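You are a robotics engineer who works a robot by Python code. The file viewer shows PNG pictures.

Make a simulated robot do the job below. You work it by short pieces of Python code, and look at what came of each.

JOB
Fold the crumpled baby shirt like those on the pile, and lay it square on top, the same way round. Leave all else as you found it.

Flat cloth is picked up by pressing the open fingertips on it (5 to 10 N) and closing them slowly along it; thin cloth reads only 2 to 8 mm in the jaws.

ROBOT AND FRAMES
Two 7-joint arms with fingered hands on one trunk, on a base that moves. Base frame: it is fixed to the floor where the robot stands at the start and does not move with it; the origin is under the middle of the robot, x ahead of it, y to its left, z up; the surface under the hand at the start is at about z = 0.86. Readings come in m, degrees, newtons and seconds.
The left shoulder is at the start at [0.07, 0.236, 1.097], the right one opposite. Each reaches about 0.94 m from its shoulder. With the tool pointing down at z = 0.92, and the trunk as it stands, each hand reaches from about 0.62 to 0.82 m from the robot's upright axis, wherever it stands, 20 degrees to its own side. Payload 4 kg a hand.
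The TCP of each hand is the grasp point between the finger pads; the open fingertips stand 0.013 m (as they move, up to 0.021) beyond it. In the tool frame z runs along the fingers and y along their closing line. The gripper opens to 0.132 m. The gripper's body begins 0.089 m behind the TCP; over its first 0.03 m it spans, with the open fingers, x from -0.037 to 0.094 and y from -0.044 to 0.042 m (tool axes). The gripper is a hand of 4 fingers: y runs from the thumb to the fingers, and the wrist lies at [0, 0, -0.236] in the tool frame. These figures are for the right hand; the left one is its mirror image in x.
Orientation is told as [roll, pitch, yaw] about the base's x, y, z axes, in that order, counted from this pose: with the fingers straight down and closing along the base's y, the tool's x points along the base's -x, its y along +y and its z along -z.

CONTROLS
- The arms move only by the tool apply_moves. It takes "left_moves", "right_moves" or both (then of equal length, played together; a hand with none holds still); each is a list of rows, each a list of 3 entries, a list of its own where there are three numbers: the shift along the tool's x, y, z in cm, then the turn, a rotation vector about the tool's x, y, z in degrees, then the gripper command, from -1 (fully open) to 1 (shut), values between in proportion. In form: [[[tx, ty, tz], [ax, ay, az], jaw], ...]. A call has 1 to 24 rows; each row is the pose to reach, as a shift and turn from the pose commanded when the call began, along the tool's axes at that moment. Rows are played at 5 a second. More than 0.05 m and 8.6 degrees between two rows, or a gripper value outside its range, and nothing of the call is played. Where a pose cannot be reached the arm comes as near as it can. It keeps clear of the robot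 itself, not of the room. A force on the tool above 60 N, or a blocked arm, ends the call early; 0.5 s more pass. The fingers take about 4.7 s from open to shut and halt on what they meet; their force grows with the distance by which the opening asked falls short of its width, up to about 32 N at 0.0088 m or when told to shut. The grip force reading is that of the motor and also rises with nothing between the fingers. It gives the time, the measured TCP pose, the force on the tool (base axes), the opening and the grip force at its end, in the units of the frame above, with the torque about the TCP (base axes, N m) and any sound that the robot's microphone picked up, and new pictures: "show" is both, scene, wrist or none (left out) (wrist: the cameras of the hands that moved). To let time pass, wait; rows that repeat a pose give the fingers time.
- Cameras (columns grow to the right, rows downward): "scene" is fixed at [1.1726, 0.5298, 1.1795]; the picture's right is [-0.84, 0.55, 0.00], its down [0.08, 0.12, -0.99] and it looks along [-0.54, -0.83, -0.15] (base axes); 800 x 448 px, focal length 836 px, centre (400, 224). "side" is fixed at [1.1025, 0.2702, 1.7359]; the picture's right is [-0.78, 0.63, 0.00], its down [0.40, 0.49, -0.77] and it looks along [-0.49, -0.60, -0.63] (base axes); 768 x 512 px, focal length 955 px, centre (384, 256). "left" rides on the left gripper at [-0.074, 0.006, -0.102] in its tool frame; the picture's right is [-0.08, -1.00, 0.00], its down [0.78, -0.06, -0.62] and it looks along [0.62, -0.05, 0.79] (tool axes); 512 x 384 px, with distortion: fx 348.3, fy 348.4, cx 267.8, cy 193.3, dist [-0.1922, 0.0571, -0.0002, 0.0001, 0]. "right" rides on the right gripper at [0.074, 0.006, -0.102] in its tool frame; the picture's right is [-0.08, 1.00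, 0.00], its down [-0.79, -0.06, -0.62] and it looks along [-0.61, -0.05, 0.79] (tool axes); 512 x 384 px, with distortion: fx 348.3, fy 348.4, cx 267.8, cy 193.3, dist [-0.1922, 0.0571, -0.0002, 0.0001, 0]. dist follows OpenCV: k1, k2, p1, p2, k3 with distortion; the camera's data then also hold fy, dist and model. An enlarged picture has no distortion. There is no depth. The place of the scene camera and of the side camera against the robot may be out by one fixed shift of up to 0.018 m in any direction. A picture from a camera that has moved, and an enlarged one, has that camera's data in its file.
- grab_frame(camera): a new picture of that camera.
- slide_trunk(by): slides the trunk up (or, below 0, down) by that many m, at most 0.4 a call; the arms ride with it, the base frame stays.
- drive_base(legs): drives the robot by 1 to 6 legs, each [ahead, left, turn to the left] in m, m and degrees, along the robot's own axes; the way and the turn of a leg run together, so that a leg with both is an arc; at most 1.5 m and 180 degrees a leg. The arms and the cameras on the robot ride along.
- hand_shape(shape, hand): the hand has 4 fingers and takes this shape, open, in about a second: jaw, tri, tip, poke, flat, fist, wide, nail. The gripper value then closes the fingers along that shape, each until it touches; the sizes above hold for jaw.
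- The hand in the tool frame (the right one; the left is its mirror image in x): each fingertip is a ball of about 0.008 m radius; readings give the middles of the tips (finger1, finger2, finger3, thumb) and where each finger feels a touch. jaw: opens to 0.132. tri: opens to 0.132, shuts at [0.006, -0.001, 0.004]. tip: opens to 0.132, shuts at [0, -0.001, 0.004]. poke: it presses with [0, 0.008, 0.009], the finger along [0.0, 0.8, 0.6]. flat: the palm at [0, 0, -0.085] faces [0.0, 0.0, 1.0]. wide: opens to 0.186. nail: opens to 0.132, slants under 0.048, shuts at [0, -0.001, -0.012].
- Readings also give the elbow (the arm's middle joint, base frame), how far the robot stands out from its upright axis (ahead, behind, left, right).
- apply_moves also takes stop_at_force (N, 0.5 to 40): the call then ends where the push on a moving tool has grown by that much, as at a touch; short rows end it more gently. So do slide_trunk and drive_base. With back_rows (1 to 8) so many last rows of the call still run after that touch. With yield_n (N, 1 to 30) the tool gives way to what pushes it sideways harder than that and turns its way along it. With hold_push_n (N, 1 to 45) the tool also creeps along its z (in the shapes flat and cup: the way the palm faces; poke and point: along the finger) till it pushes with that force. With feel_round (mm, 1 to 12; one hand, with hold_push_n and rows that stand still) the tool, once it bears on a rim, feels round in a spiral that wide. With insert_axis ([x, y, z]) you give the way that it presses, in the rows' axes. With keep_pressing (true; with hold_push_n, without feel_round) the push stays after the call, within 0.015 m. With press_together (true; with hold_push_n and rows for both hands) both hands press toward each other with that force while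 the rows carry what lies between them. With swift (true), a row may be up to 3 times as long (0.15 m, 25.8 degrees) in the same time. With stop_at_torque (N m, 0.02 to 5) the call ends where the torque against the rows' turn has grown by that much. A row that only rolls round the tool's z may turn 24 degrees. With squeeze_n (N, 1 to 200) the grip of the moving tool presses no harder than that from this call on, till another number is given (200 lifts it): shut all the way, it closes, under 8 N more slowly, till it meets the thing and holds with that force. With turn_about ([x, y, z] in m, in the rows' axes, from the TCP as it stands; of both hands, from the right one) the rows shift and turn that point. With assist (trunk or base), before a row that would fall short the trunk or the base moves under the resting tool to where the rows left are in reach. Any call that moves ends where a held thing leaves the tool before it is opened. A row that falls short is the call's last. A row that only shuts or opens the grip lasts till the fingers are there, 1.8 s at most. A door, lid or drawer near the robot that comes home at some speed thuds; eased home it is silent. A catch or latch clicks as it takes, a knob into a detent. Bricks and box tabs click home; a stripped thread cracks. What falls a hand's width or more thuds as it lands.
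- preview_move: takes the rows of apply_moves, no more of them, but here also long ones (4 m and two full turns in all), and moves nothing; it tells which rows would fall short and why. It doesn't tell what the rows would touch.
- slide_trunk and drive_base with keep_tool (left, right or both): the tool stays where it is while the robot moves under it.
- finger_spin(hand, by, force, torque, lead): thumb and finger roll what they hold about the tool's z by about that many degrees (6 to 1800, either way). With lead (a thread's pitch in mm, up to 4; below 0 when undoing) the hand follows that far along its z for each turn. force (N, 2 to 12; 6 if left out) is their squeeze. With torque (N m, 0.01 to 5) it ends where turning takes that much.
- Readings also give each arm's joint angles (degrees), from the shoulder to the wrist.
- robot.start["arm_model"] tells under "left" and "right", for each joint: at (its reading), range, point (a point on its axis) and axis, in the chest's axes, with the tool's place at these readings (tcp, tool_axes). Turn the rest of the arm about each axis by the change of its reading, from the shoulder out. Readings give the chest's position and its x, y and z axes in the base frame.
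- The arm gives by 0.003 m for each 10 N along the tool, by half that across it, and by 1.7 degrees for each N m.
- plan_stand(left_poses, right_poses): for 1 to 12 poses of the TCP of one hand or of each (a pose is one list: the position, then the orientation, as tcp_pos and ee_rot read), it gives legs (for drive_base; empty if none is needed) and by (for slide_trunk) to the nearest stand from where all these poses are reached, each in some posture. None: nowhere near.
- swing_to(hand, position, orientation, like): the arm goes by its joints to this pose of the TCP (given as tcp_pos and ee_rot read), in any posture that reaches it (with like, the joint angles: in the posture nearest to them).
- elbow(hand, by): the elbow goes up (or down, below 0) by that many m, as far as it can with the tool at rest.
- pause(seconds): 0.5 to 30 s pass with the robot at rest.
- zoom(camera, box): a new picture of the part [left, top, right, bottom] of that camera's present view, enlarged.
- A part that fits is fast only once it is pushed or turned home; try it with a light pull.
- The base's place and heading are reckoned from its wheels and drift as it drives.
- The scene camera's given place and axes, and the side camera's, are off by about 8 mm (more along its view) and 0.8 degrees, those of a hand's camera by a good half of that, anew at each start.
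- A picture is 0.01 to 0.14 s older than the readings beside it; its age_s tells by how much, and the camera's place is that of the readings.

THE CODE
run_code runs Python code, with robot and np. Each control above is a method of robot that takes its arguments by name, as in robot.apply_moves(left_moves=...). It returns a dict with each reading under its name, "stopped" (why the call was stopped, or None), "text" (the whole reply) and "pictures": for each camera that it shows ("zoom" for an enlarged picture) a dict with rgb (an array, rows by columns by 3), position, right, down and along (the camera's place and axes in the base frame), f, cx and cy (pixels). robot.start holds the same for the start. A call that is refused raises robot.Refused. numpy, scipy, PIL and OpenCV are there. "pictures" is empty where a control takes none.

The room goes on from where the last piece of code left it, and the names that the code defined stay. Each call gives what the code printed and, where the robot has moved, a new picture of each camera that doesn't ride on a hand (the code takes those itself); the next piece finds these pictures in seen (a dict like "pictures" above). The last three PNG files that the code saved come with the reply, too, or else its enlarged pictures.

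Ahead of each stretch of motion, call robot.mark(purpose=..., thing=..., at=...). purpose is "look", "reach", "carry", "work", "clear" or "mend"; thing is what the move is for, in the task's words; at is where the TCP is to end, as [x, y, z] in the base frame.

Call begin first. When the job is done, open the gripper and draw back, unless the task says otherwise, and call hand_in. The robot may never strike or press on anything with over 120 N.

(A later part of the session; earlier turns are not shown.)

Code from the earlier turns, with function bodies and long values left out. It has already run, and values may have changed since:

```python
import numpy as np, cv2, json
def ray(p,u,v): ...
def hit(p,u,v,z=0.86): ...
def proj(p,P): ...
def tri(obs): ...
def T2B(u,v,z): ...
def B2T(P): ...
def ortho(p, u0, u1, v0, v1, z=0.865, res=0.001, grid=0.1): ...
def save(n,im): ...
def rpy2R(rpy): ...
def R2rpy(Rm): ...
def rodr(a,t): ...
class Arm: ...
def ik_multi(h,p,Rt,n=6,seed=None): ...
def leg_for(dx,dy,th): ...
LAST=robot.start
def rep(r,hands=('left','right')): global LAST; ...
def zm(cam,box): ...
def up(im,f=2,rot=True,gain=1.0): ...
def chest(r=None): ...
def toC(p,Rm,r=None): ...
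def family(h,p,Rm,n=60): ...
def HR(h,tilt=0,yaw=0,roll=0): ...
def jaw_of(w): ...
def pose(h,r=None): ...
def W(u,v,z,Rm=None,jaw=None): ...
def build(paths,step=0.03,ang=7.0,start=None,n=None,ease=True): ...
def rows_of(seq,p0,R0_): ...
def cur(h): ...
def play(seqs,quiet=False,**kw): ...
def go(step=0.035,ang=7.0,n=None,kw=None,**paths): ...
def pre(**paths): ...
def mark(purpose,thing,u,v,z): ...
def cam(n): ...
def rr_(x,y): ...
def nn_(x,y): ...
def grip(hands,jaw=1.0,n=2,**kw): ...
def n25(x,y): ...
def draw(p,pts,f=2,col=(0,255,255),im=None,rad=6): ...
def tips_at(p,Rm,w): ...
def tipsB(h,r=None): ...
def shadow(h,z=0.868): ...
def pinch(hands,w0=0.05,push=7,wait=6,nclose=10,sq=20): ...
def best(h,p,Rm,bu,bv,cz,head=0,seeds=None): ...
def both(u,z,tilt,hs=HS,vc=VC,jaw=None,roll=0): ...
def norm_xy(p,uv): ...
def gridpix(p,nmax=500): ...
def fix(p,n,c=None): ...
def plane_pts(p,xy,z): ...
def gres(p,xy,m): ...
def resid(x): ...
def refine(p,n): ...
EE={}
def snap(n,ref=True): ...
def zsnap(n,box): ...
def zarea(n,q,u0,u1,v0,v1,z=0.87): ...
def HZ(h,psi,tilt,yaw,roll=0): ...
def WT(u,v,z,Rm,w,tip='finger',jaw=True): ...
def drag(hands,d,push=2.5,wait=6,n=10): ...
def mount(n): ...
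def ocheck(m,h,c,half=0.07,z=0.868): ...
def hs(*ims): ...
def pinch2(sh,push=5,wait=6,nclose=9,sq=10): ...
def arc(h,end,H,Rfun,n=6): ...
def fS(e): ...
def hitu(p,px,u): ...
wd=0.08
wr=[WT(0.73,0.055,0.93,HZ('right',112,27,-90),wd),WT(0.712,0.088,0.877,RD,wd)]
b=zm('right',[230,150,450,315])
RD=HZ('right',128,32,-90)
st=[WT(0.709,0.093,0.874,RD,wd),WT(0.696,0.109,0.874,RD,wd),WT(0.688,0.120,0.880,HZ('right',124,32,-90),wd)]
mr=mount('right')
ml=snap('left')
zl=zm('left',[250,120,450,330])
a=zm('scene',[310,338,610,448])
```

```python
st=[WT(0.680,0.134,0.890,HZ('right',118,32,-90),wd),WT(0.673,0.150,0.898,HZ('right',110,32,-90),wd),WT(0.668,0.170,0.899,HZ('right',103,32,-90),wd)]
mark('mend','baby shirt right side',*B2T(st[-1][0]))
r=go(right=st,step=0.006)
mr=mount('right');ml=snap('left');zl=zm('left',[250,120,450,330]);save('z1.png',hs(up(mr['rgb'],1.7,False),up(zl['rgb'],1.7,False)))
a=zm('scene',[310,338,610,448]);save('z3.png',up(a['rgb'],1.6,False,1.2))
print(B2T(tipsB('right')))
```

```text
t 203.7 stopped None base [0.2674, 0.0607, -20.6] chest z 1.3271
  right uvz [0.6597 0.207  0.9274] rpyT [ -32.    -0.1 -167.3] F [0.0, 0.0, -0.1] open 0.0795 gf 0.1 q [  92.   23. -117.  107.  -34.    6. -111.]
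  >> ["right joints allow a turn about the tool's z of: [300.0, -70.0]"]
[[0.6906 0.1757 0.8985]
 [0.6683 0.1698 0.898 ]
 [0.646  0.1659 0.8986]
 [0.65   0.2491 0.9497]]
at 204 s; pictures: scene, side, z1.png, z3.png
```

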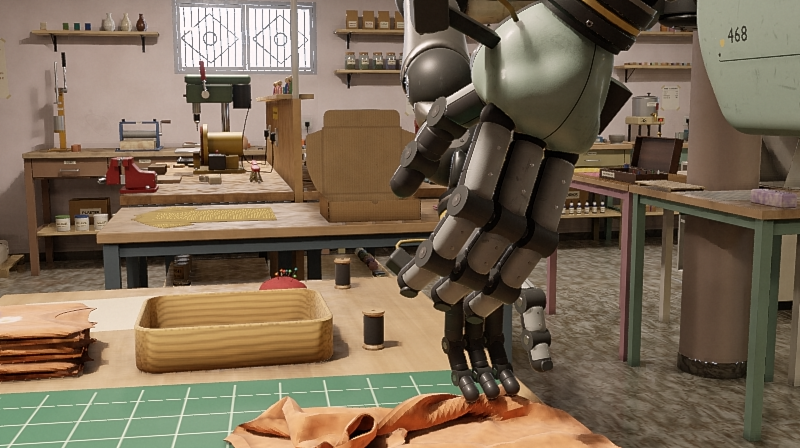

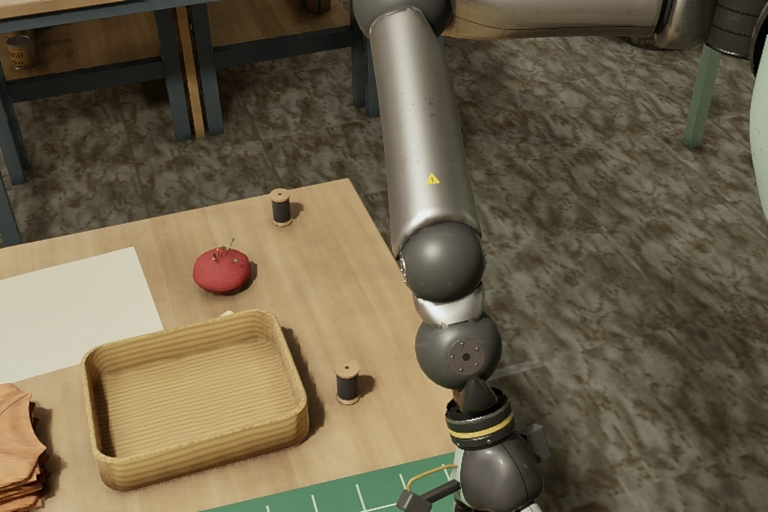

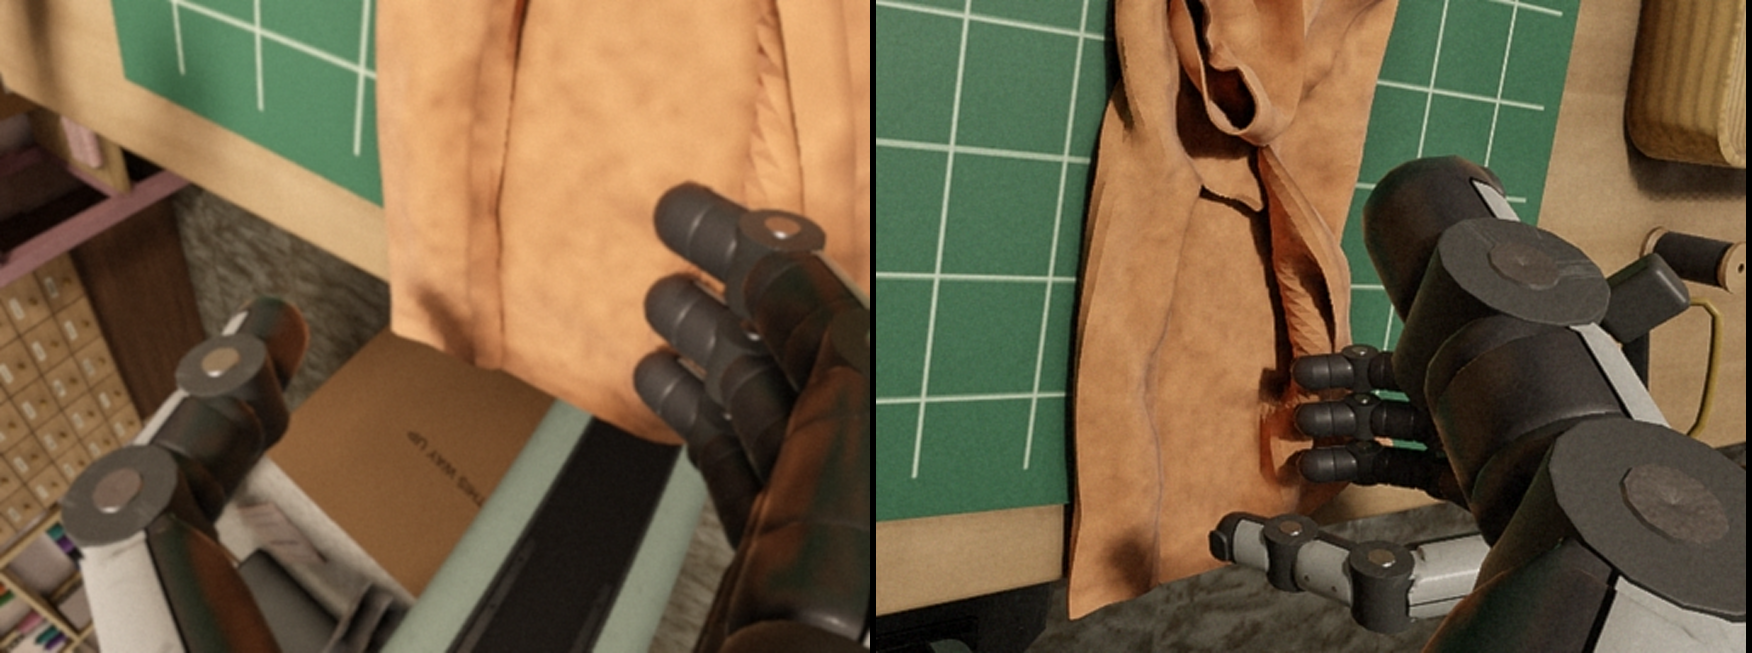

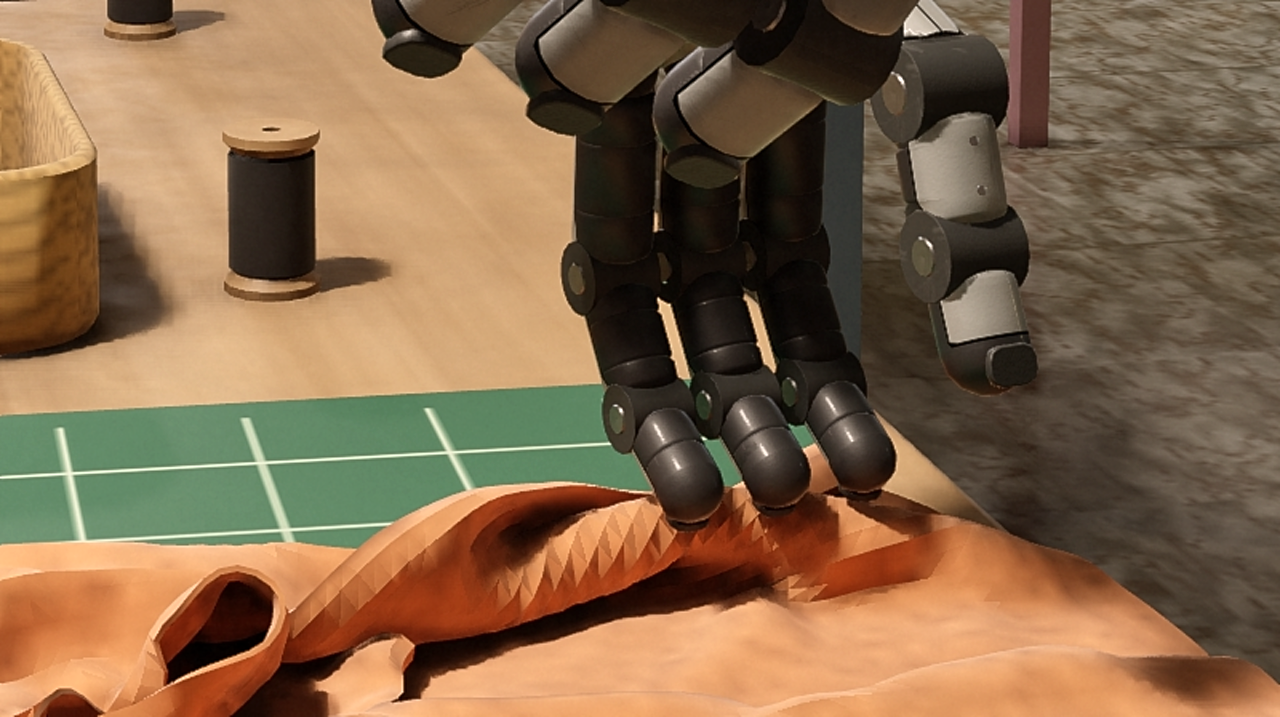

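```python
wr=[WT(0.668,0.16,0.925,HZ('right',102,28,-90),wd),W(0.69,0.10,0.99,HR('right',12,8,14),jaw_of(0.09))]
mark('mend','baby shirt right side',0.69,0.10,0.99)
r=go(right=wr,step=0.018,ang=6)
mr=snap('right');ml=snap('left');zl=zarea('left',ml,0.58,0.90,0.06,0.24);zr=zarea('right',mr,0.58,0.80,0.06,0.22);print(EE['right'])
save('z1.png',hs(up(zr['rgb'],1.7,False),up(zl['rgb'],1.7,False)))
save('o1.png',hs(ortho(zl,0.57,0.90,0.04,0.26,z=0.88,res=0.0004,grid=0.02),ortho(mr,0.57,0.90,0.04,0.26,z=0.88,res=0.0004,grid=0.02)))
zs=zm('scene',[310,338,610,448]);save('z3.png',up(zs['rgb'],1.6,False,1.2))
```

```text
t 206.2 stopped None base [0.2674, 0.0607, -20.6] chest z 1.3259
  right uvz [0.6899 0.0998 0.9907] rpyT [ -12.6   13.8 -174.5] F [0.1, 0.0, -0.1] open 0.0897 gf 0.0 q [ 109.   28. -120.  125.  -50.  -11.  -96.]
  >> ["right joints allow a turn about the tool's z of: [270.0, -80.0]"]
[ 0.0015 -0.0019 -0.0019  0.0009  0.0002  0.0005]
at 206 s; pictures: scene, side, z1.png, o1.png, z3.png
```

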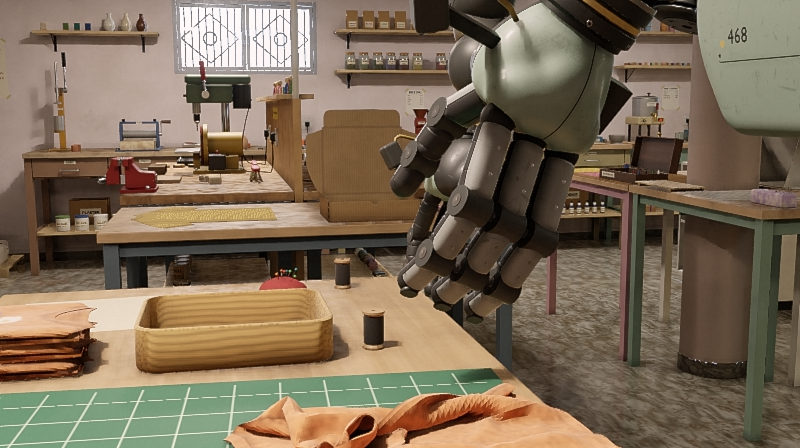

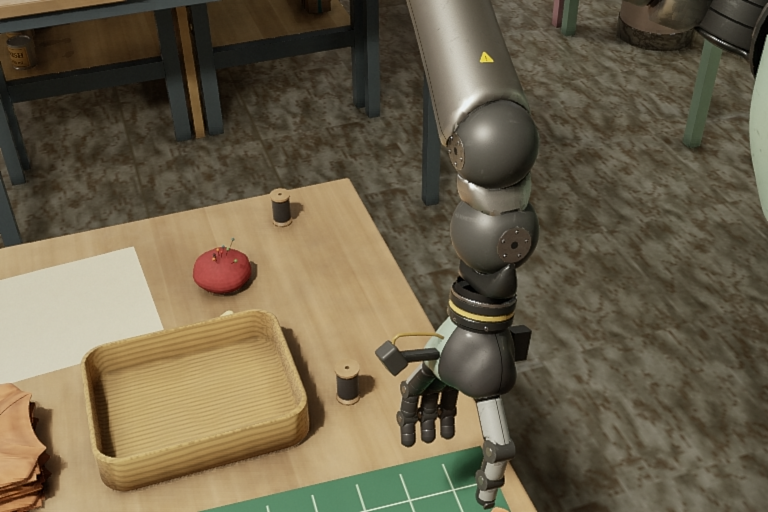

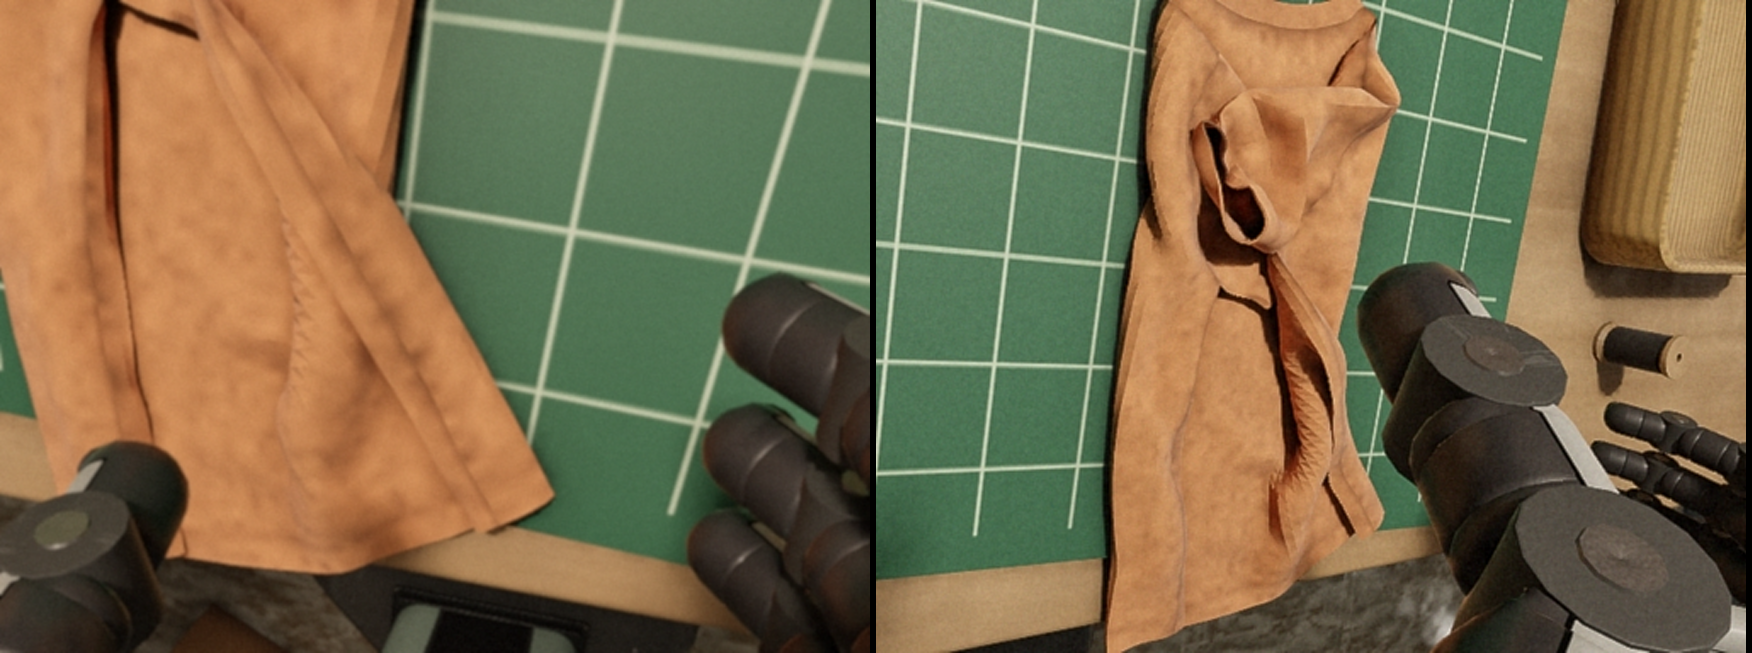

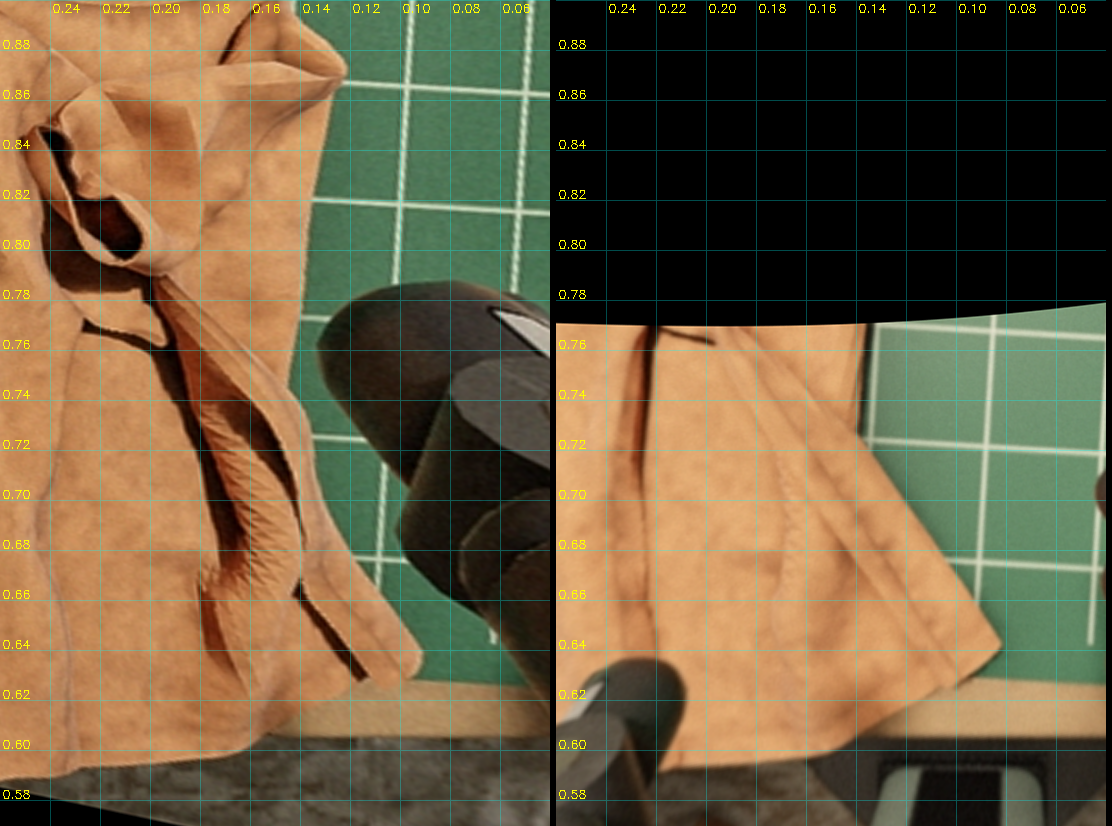

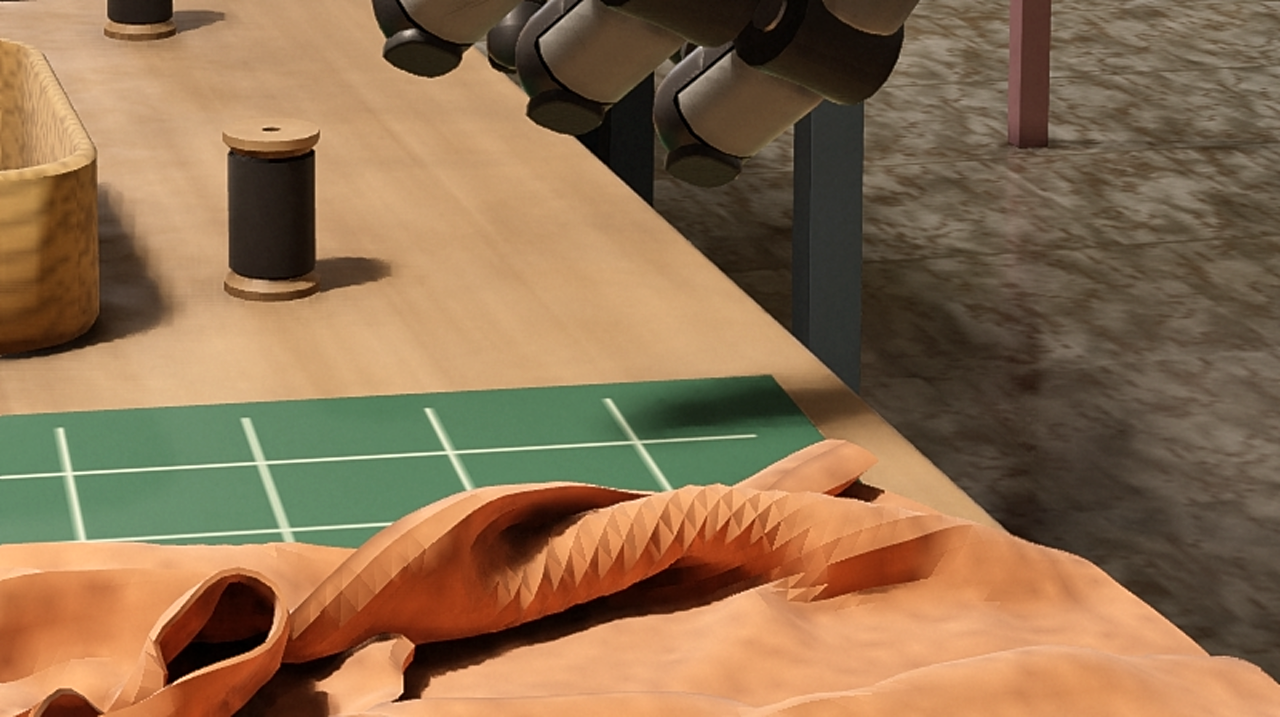

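```python
zl=zarea('left',ml,0.64,0.80,0.10,0.21);zs=fix(zm('scene',[360,370,520,448]),'scene');zr=zarea('right',mr,0.62,0.77,0.09,0.20)
save('z1.png',hs(up(zl['rgb'],2,False,1.15),up(zr['rgb'],2,False,1.1)))
save('z3.png',up(zs['rgb'],1.8,False,1.2))
print(zl['rgb'].shape,zs['rgb'].shape,zr['rgb'].shape)
for v,z in [(0.15,0.893),(0.135,0.92),(0.18,0.89)]:
    for ro in (0,-10,-20,-30):
        print(v,z,ro,best('right',T2B(0.725,v,z),HR('right',0,10,ro),0.230,0.148,1.326,seeds=[LAST['right_joint angles'],[100,10,-120,80,-70,10,-100]]))
```

```text
(384, 512, 3) (448, 800, 3) (384, 512, 3)
0.15 0.893 0 (20, array([  92,    6, -116,   89,  -64,    3, -107]))
0.15 0.893 -10 (14, array([  94,   -4, -121,   81,  -70,    8, -105]))
0.15 0.893 -20 (8, array([  94,  -15, -126,   71,  -76,   14, -106]))
0.15 0.893 -30 (-6, array([  91,  -22, -129,   62,  -83,   16, -109]))
0.135 0.92 0 (20, array([  96,    9, -116,   93,  -64,    5, -106]))
0.135 0.92 -10 (15, array([  99,   -2, -121,   87,  -69,   10, -103]))
0.135 0.92 -20 (9, array([  99,  -12, -126,   78,  -75,   16, -104]))
0.135 0.92 -30 (1, array([  96,  -22, -131,   66,  -83,   20, -108]))
0.18 0.89 0 (20, array([  92,    1, -116,   84,  -64,    4, -106]))
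0.18 0.89 -10 (13, array([  92,   -9, -120,   75,  -71,    9, -106]))
0.18 0.89 -20 (3, array([  92,  -20, -126,   63,  -78,   15, -108]))
0.18 0.89 -30 (-14, array([  90,  -22, -126,   61,  -83,   13, -109]))
at 206 s; pictures: z3.png
```

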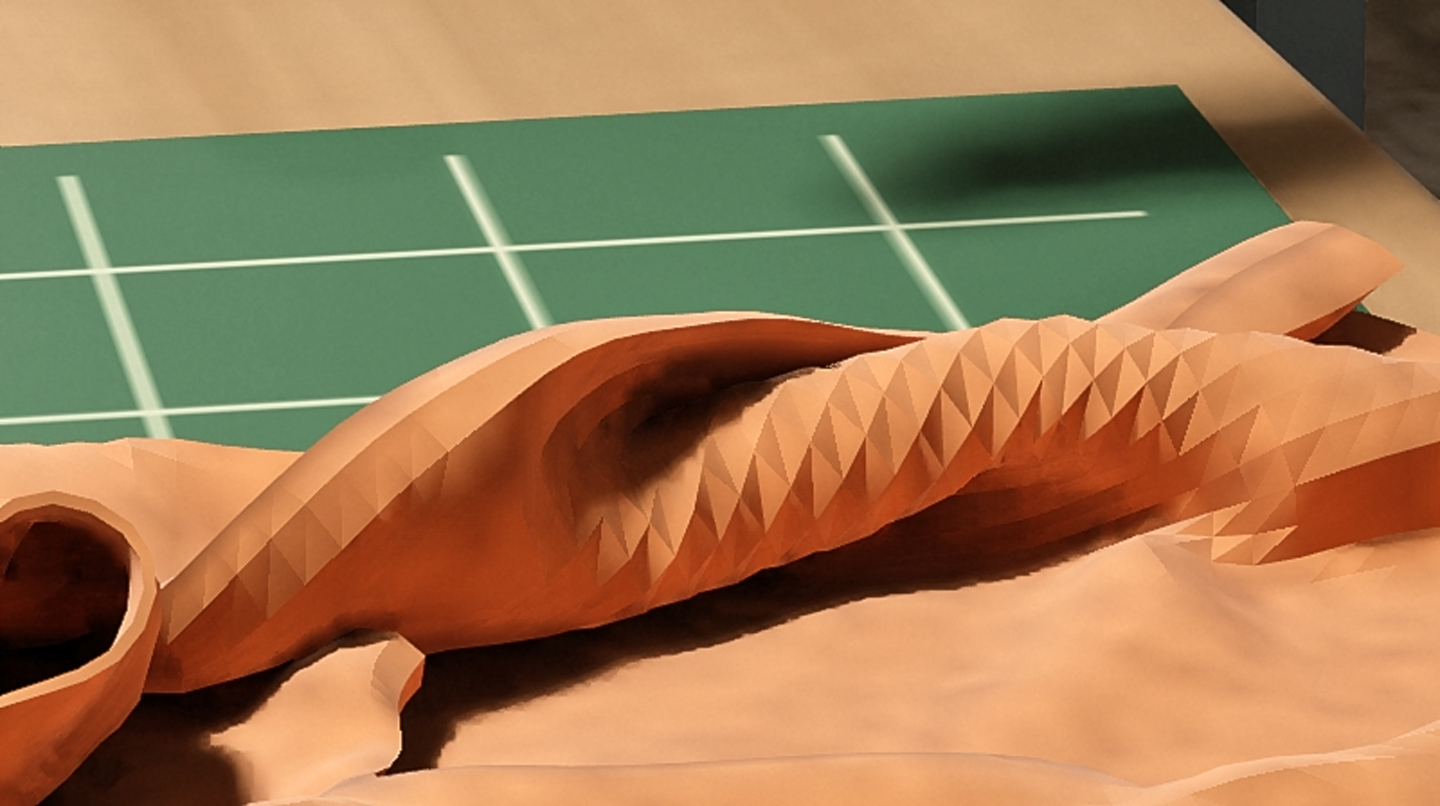

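View z1.png

```text
The path z1.png is not an absolute path, it should start with `/`. Maybe you meant /z1.png?
```

```python
def epi(src,px,dst,f,zs_=(0.87,0.88,0.89,0.90,0.91),im=None,col=(0,255,255)):
    im=up(dst['rgb'],f,False,1.15) if im is None else im
    for i,(x,y) in enumerate(px):
        pts=[hit(src,x,y,z) for z in zs_]
        q=(proj(dst,pts)[:,:2]+.5)*f
        cv2.polylines(im,[q.astype(np.int32)],False,col,1)
        for z,c in zip(zs_,q): cv2.circle(im,tuple(int(a) for a in c),3,col,-1);cv2.putText(im,f'{z:.2f}'[2:],(int(c[0])+3,int(c[1])-3),0,0.4,col,1)
    return im
sp=[(450/1.8,455/1.8),(600/1.8,345/1.8),(750/1.8,318/1.8),(1400/1.8,268/1.8),(1060/1.8,320/1.8),(830/1.8,450/1.8)]
save('z1.png',epi(zs,sp,zl,2.2));save('z2.png',epi(zs,sp,zr,2.2))
for x,y in sp: print([list(np.round(B2T(hit(zs,x,y,z)),3)) for z in (0.88,0.89,0.90)])
```

```text
[[np.float64(0.748), np.float64(0.15), np.float64(0.88)], [np.float64(0.754), np.float64(0.176), np.float64(0.89)], [np.float64(0.76), np.float64(0.202), np.float64(0.9)]]
[[np.float64(0.724), np.float64(0.12), np.float64(0.88)], [np.float64(0.731), np.float64(0.147), np.float64(0.89)], [np.float64(0.737), np.float64(0.174), np.float64(0.9)]]
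[[np.float64(0.705), np.float64(0.115), np.float64(0.88)], [np.float64(0.712), np.float64(0.142), np.float64(0.89)], [np.float64(0.72), np.float64(0.169), np.float64(0.9)]]
[[np.float64(0.628), np.float64(0.116), np.float64(0.88)], [np.float64(0.638), np.float64(0.143), np.float64(0.89)], [np.float64(0.648), np.float64(0.17), np.float64(0.9)]]
[[np.float64(0.671), np.float64(0.124), np.float64(0.88)], [np.float64(0.68), np.float64(0.15), np.float64(0.89)], [np.float64(0.688), np.float64(0.177), np.float64(0.9)]]
[[np.float64(0.708), np.float64(0.157), np.float64(0.88)], [np.float64(0.715), np.float64(0.183), np.float64(0.89)], [np.float64(0.722), np.float64(0.209), np.float64(0.9)]]
at 206 s; pictures: z1.png, z2.png
```

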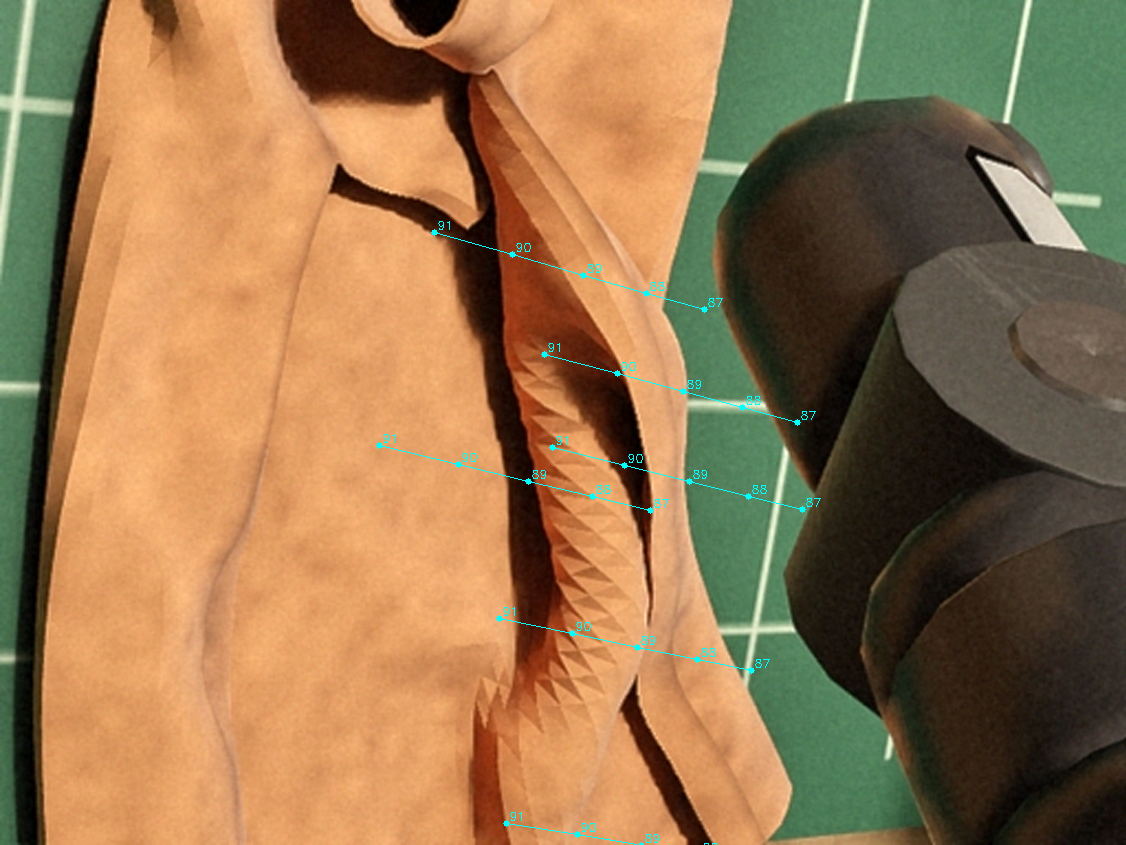

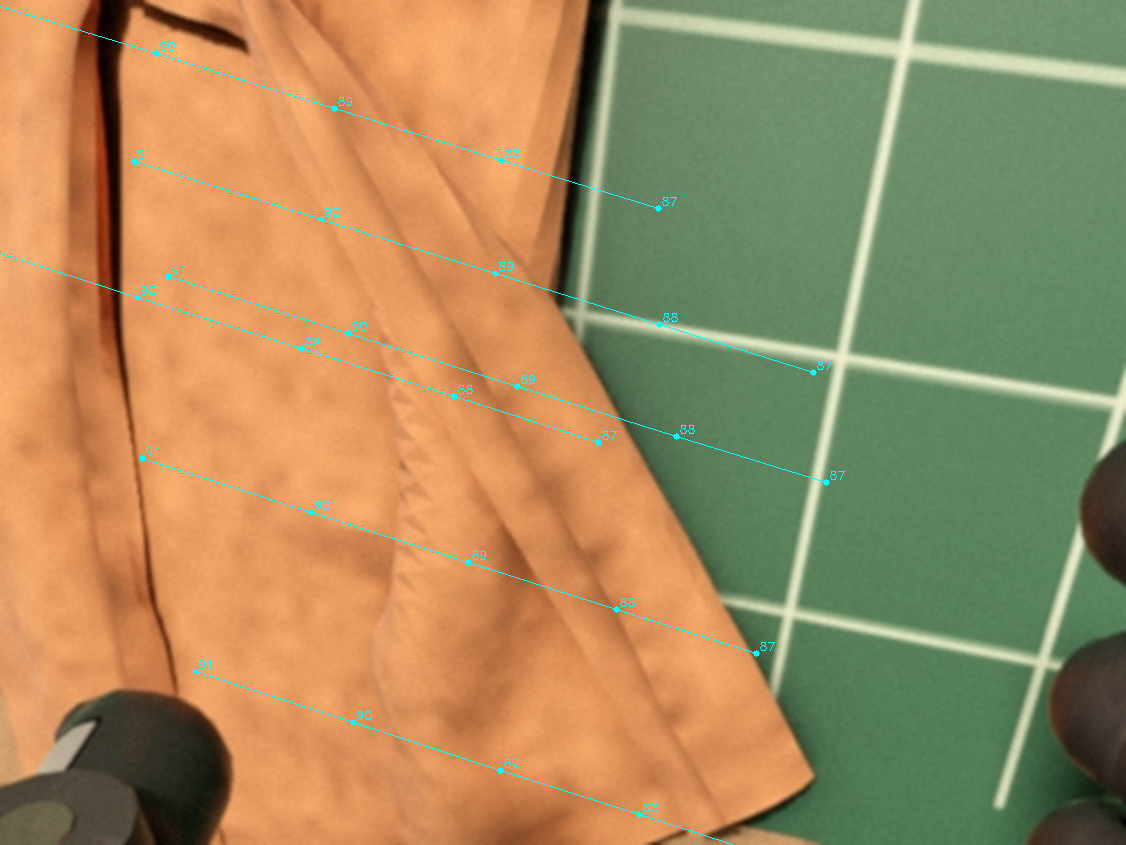

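```python
RP=HR('right',0,25,0);gP=np.array([0.728,0.156])
wr=[W(0.722,0.148,0.945,HR('right',3,21,3),jaw_of(0.05)),W(*gP,0.896,RP,jaw_of(0.042))]
pre(right=wr)
mark('mend','baby shirt right side',gP[0],gP[1],0.896)
r=go(right=wr,step=0.012,ang=5)
mr=mount('right');ml=snap('left');zl=zm('left',[250,120,450,330]);save('z1.png',hs(up(mr['rgb'],1.7,False),up(zl['rgb'],1.7,False)))
a=zm('scene',[360,370,520,448]);save('z3.png',up(a['rgb'],1.5,False,1.2))
print(B2T(tipsB('right')))
```

```text
preview: every row is in reach
right fingertips at the last pose, as now bent (base frame): [[0.765, -0.153, 0.89], [0.742, -0.155, 0.89], [0.719, -0.157, 0.89], [0.733, -0.049, 0.892]]
t 209.0 stopped None base [0.2674, 0.0607, -20.6] chest z 1.3261
  right uvz [0.728  0.156  0.8954] rpyT [   0.     0.  -155.1] F [-0.1, 0.3, 0.1] open 0.0417 gf 0.0 q [ 100.    1. -126.   90.  -54.    9. -116.]
  >> ["right joints allow a turn about the tool's z of: [300.0, -70.0]"]
[[0.7613 0.1394 0.8906]
 [0.741  0.1292 0.8906]
 [0.7194 0.1201 0.891 ]
 [0.7153 0.1832 0.8915]]
at 209 s; pictures: scene, side, z1.png, z3.png
```

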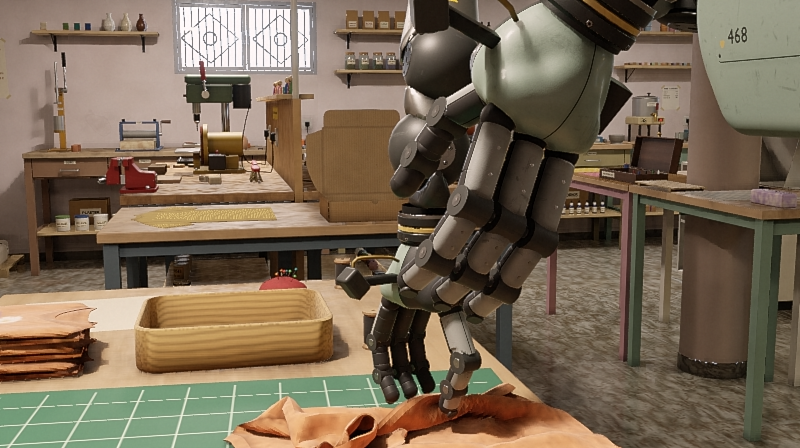

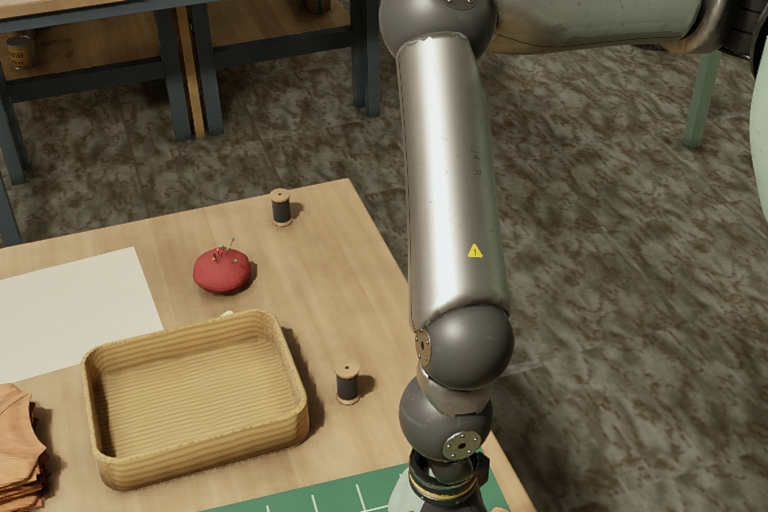

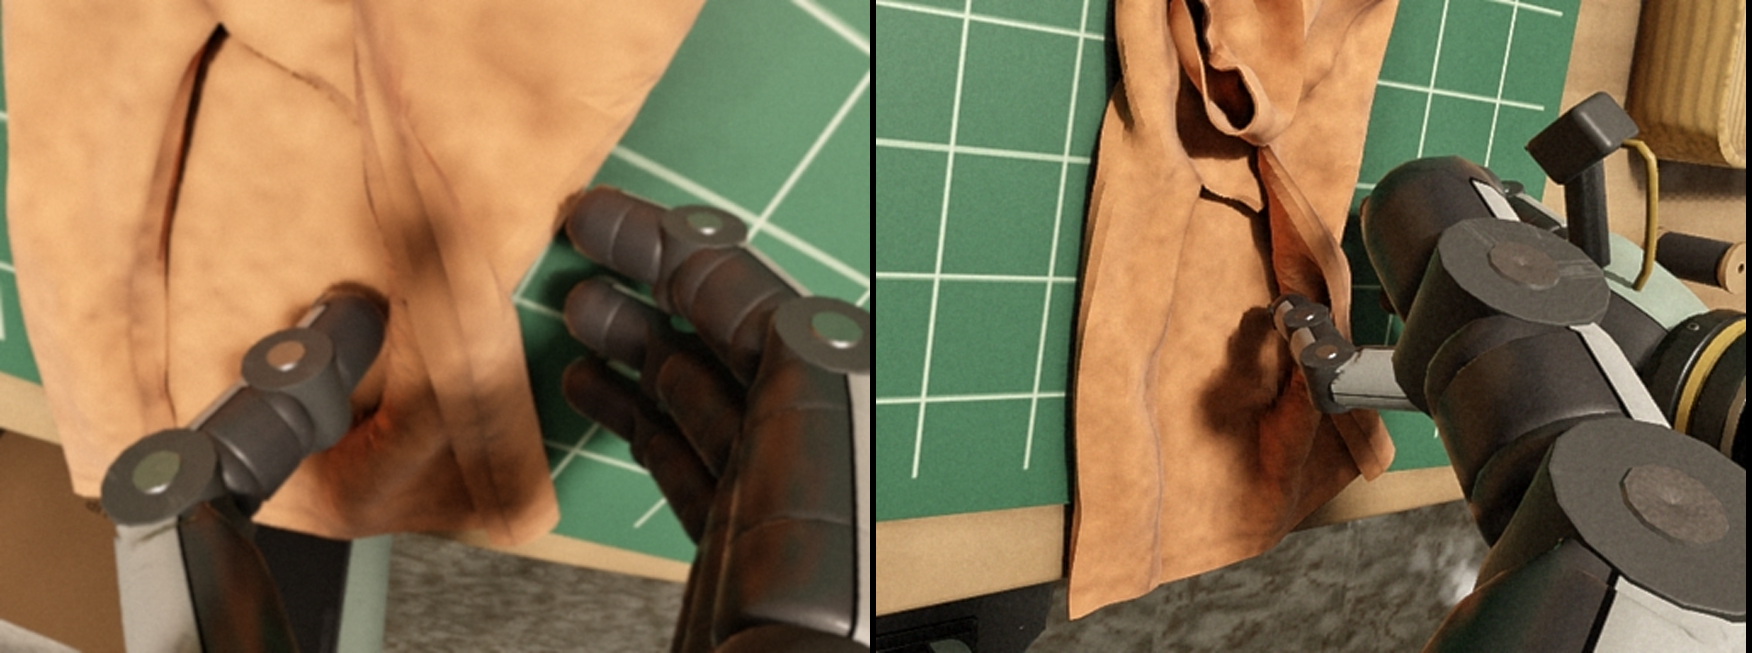

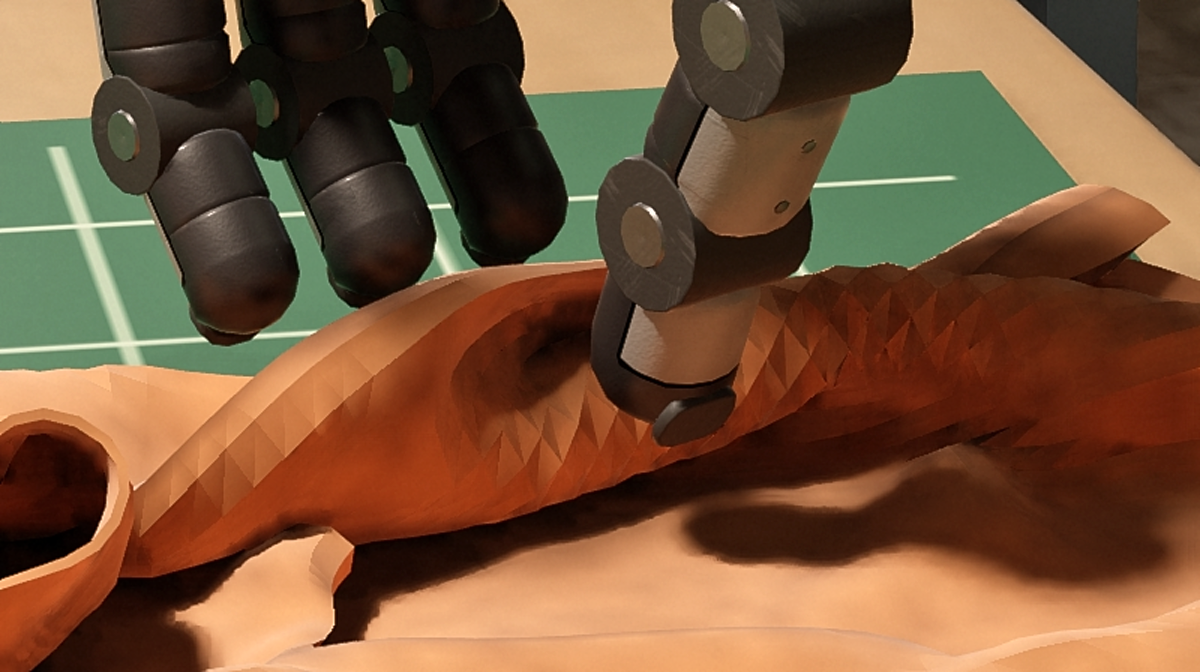

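```python
mark('mend','baby shirt right side',0.731,0.151,0.894)
r=go(right=[W(0.731,0.151,0.8935,RP,jaw_of(0.02)),W(0.731,0.151,0.894,RP,1.0)],n=9)
r=grip(['right'],1.0,1)
mr=mount('right');ml=snap('left');zl=zm('left',[250,120,450,330]);b=zm('right',[170,90,370,290]);save('z1.png',hs(up(b['rgb'],1.7,False,1.3),up(zl['rgb'],1.7,False)))
a=zm('scene',[360,370,520,448]);save('z3.png',up(a['rgb'],1.5,False,1.2))
print(B2T(tipsB('right')))
```

```text
t 212.1 stopped None base [0.2674, 0.0607, -20.6] chest z 1.3261
  right uvz [0.7309 0.1512 0.894 ] rpyT [   0.     0.  -155.3] F [-0.1, 0.0, -0.4] open 0.0072 gf 10.1 q [ 100.    1. -126.   90.  -54.    9. -117.]
  >> ["right joints allow a turn about the tool's z of: [300.0, -70.0]"]
t 212.9 stopped None base [0.2674, 0.0607, -20.6] chest z 1.3261
  right uvz [0.7309 0.1512 0.894 ] rpyT [   0.     0.  -155.3] F [-0.2, -0.1, -0.3] open 0.0039 gf 10.7 q [ 100.    1. -126.   90.  -54.    9. -117.]
[[0.7527 0.1568 0.8896]
 [0.736  0.1414 0.8897]
 [0.7132 0.1351 0.8909]
 [0.7282 0.1581 0.8934]]
at 213 s; pictures: scene, side, z1.png, z3.png
```

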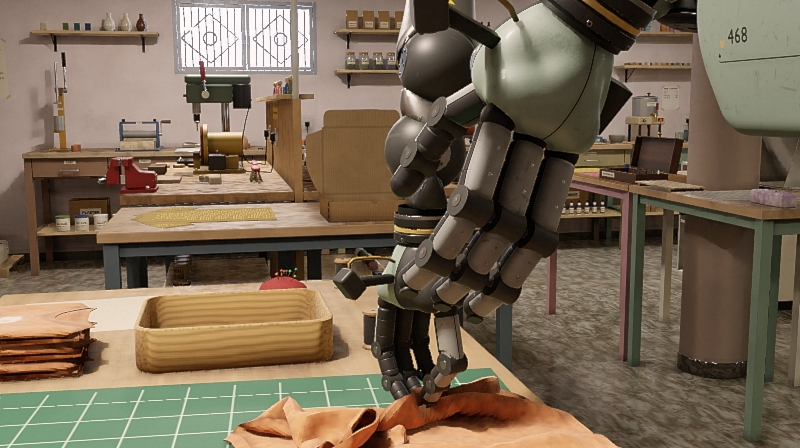

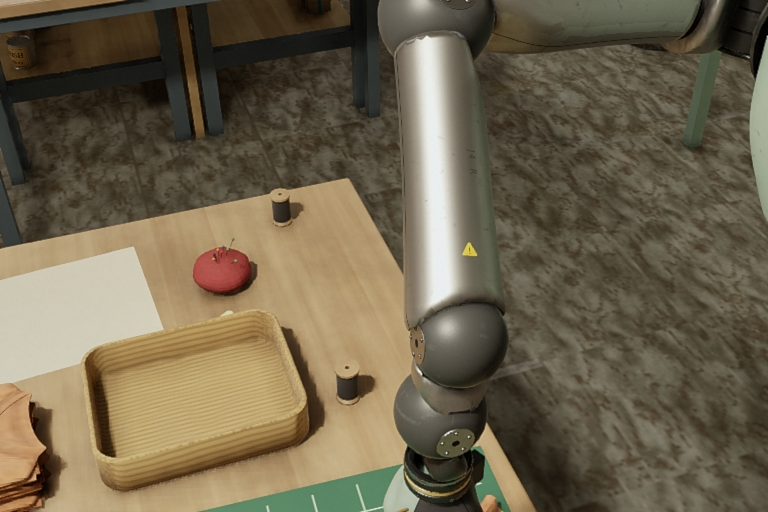

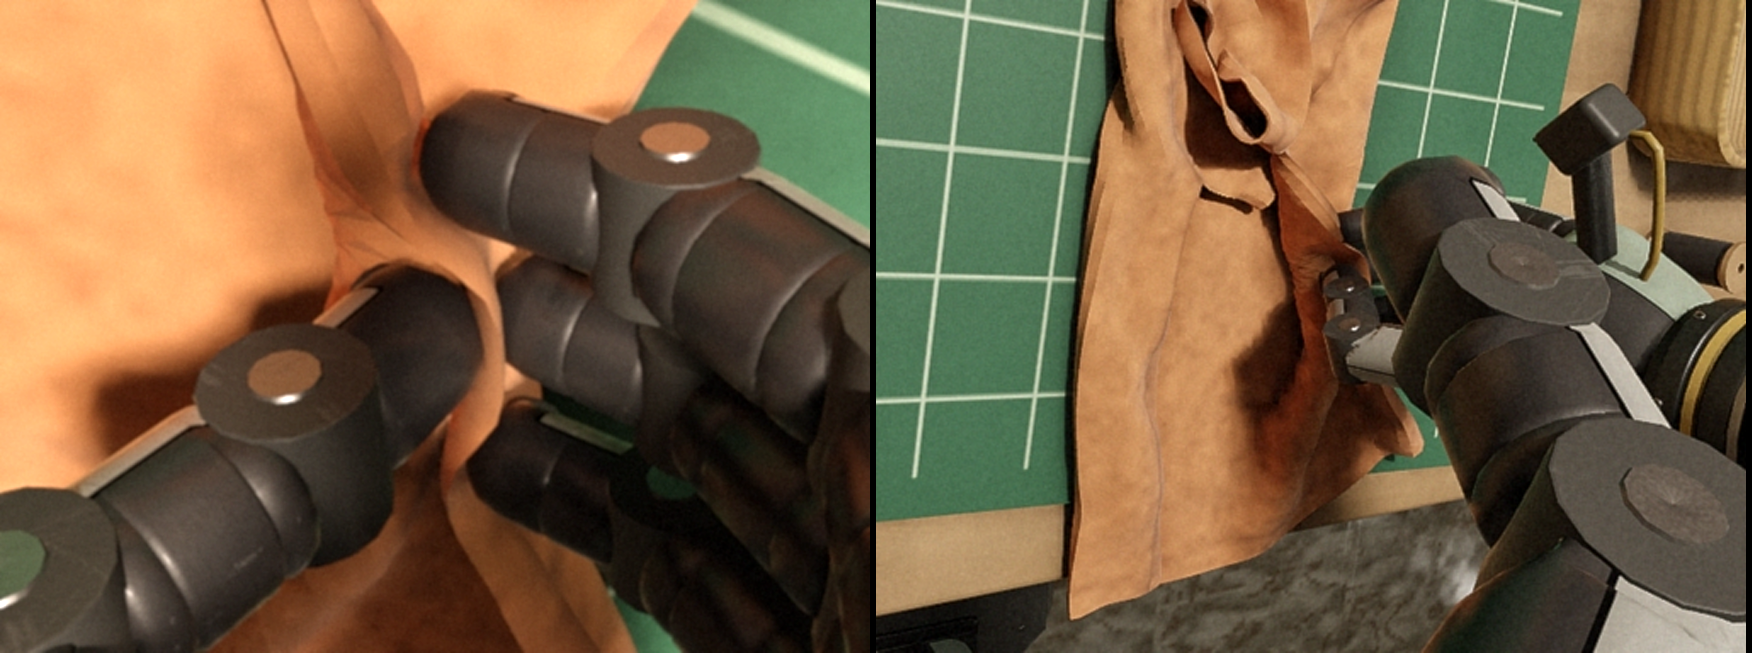

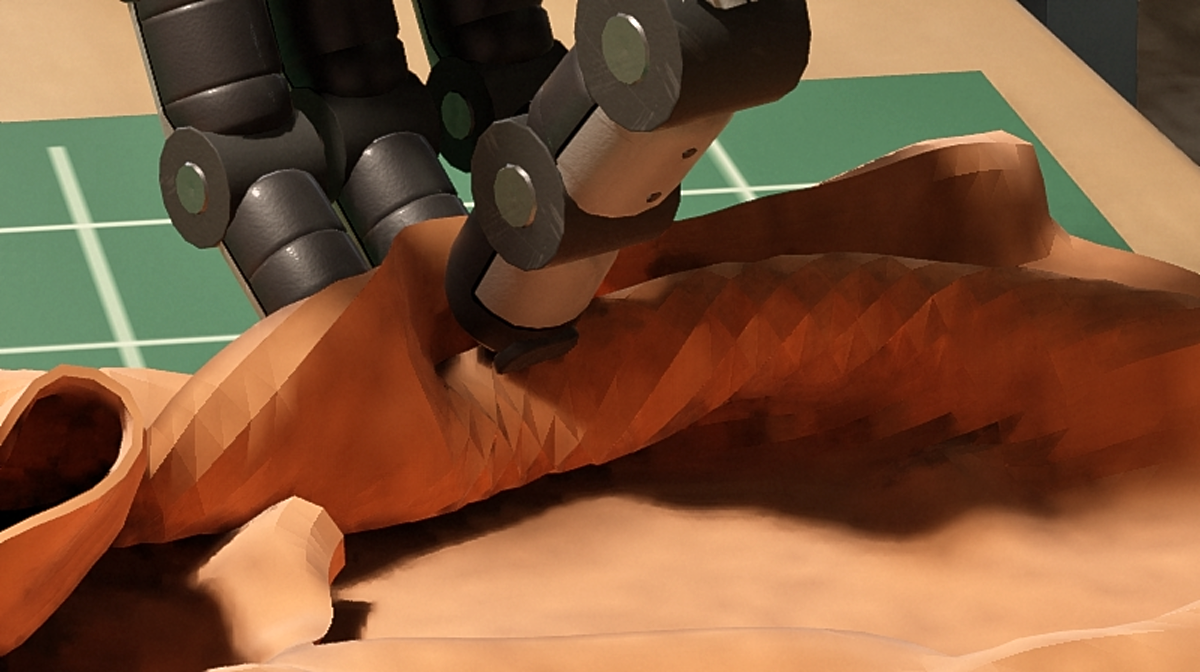

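```python
wr=[W(0.724,0.146,0.913,HR('right',0,20,0)),W(0.717,0.130,0.920,HR('right',0,14,0)),W(0.713,0.116,0.914,HR('right',0,10,0))]
mark('mend','baby shirt right side',0.713,0.116,0.914)
r=go(right=wr,step=0.007,ang=4)
mr=mount('right');ml=snap('left');zl=zm('left',[250,120,450,330]);save('z1.png',hs(up(mr['rgb'],1.7,False,1.1),up(zl['rgb'],1.7,False)))
a=zm('scene',[260,338,580,448]);save('z3.png',up(a['rgb'],1.7,False,1.2))
```

```text
t 215.3 stopped None base [0.2674, 0.0607, -20.6] chest z 1.3261
  right uvz [0.7134 0.1153 0.9148] rpyT [  -0.1   -0.1 -170. ] F [0.3, 0.2, -0.3] open 0.0018 gf 9.9 q [ 101.    9. -123.   99.  -57.    6. -102.]
  >> ["right joints allow a turn about the tool's z of: [280.0, -80.0]"]
at 217 s; pictures: scene, side, z1.png, z3.png
```

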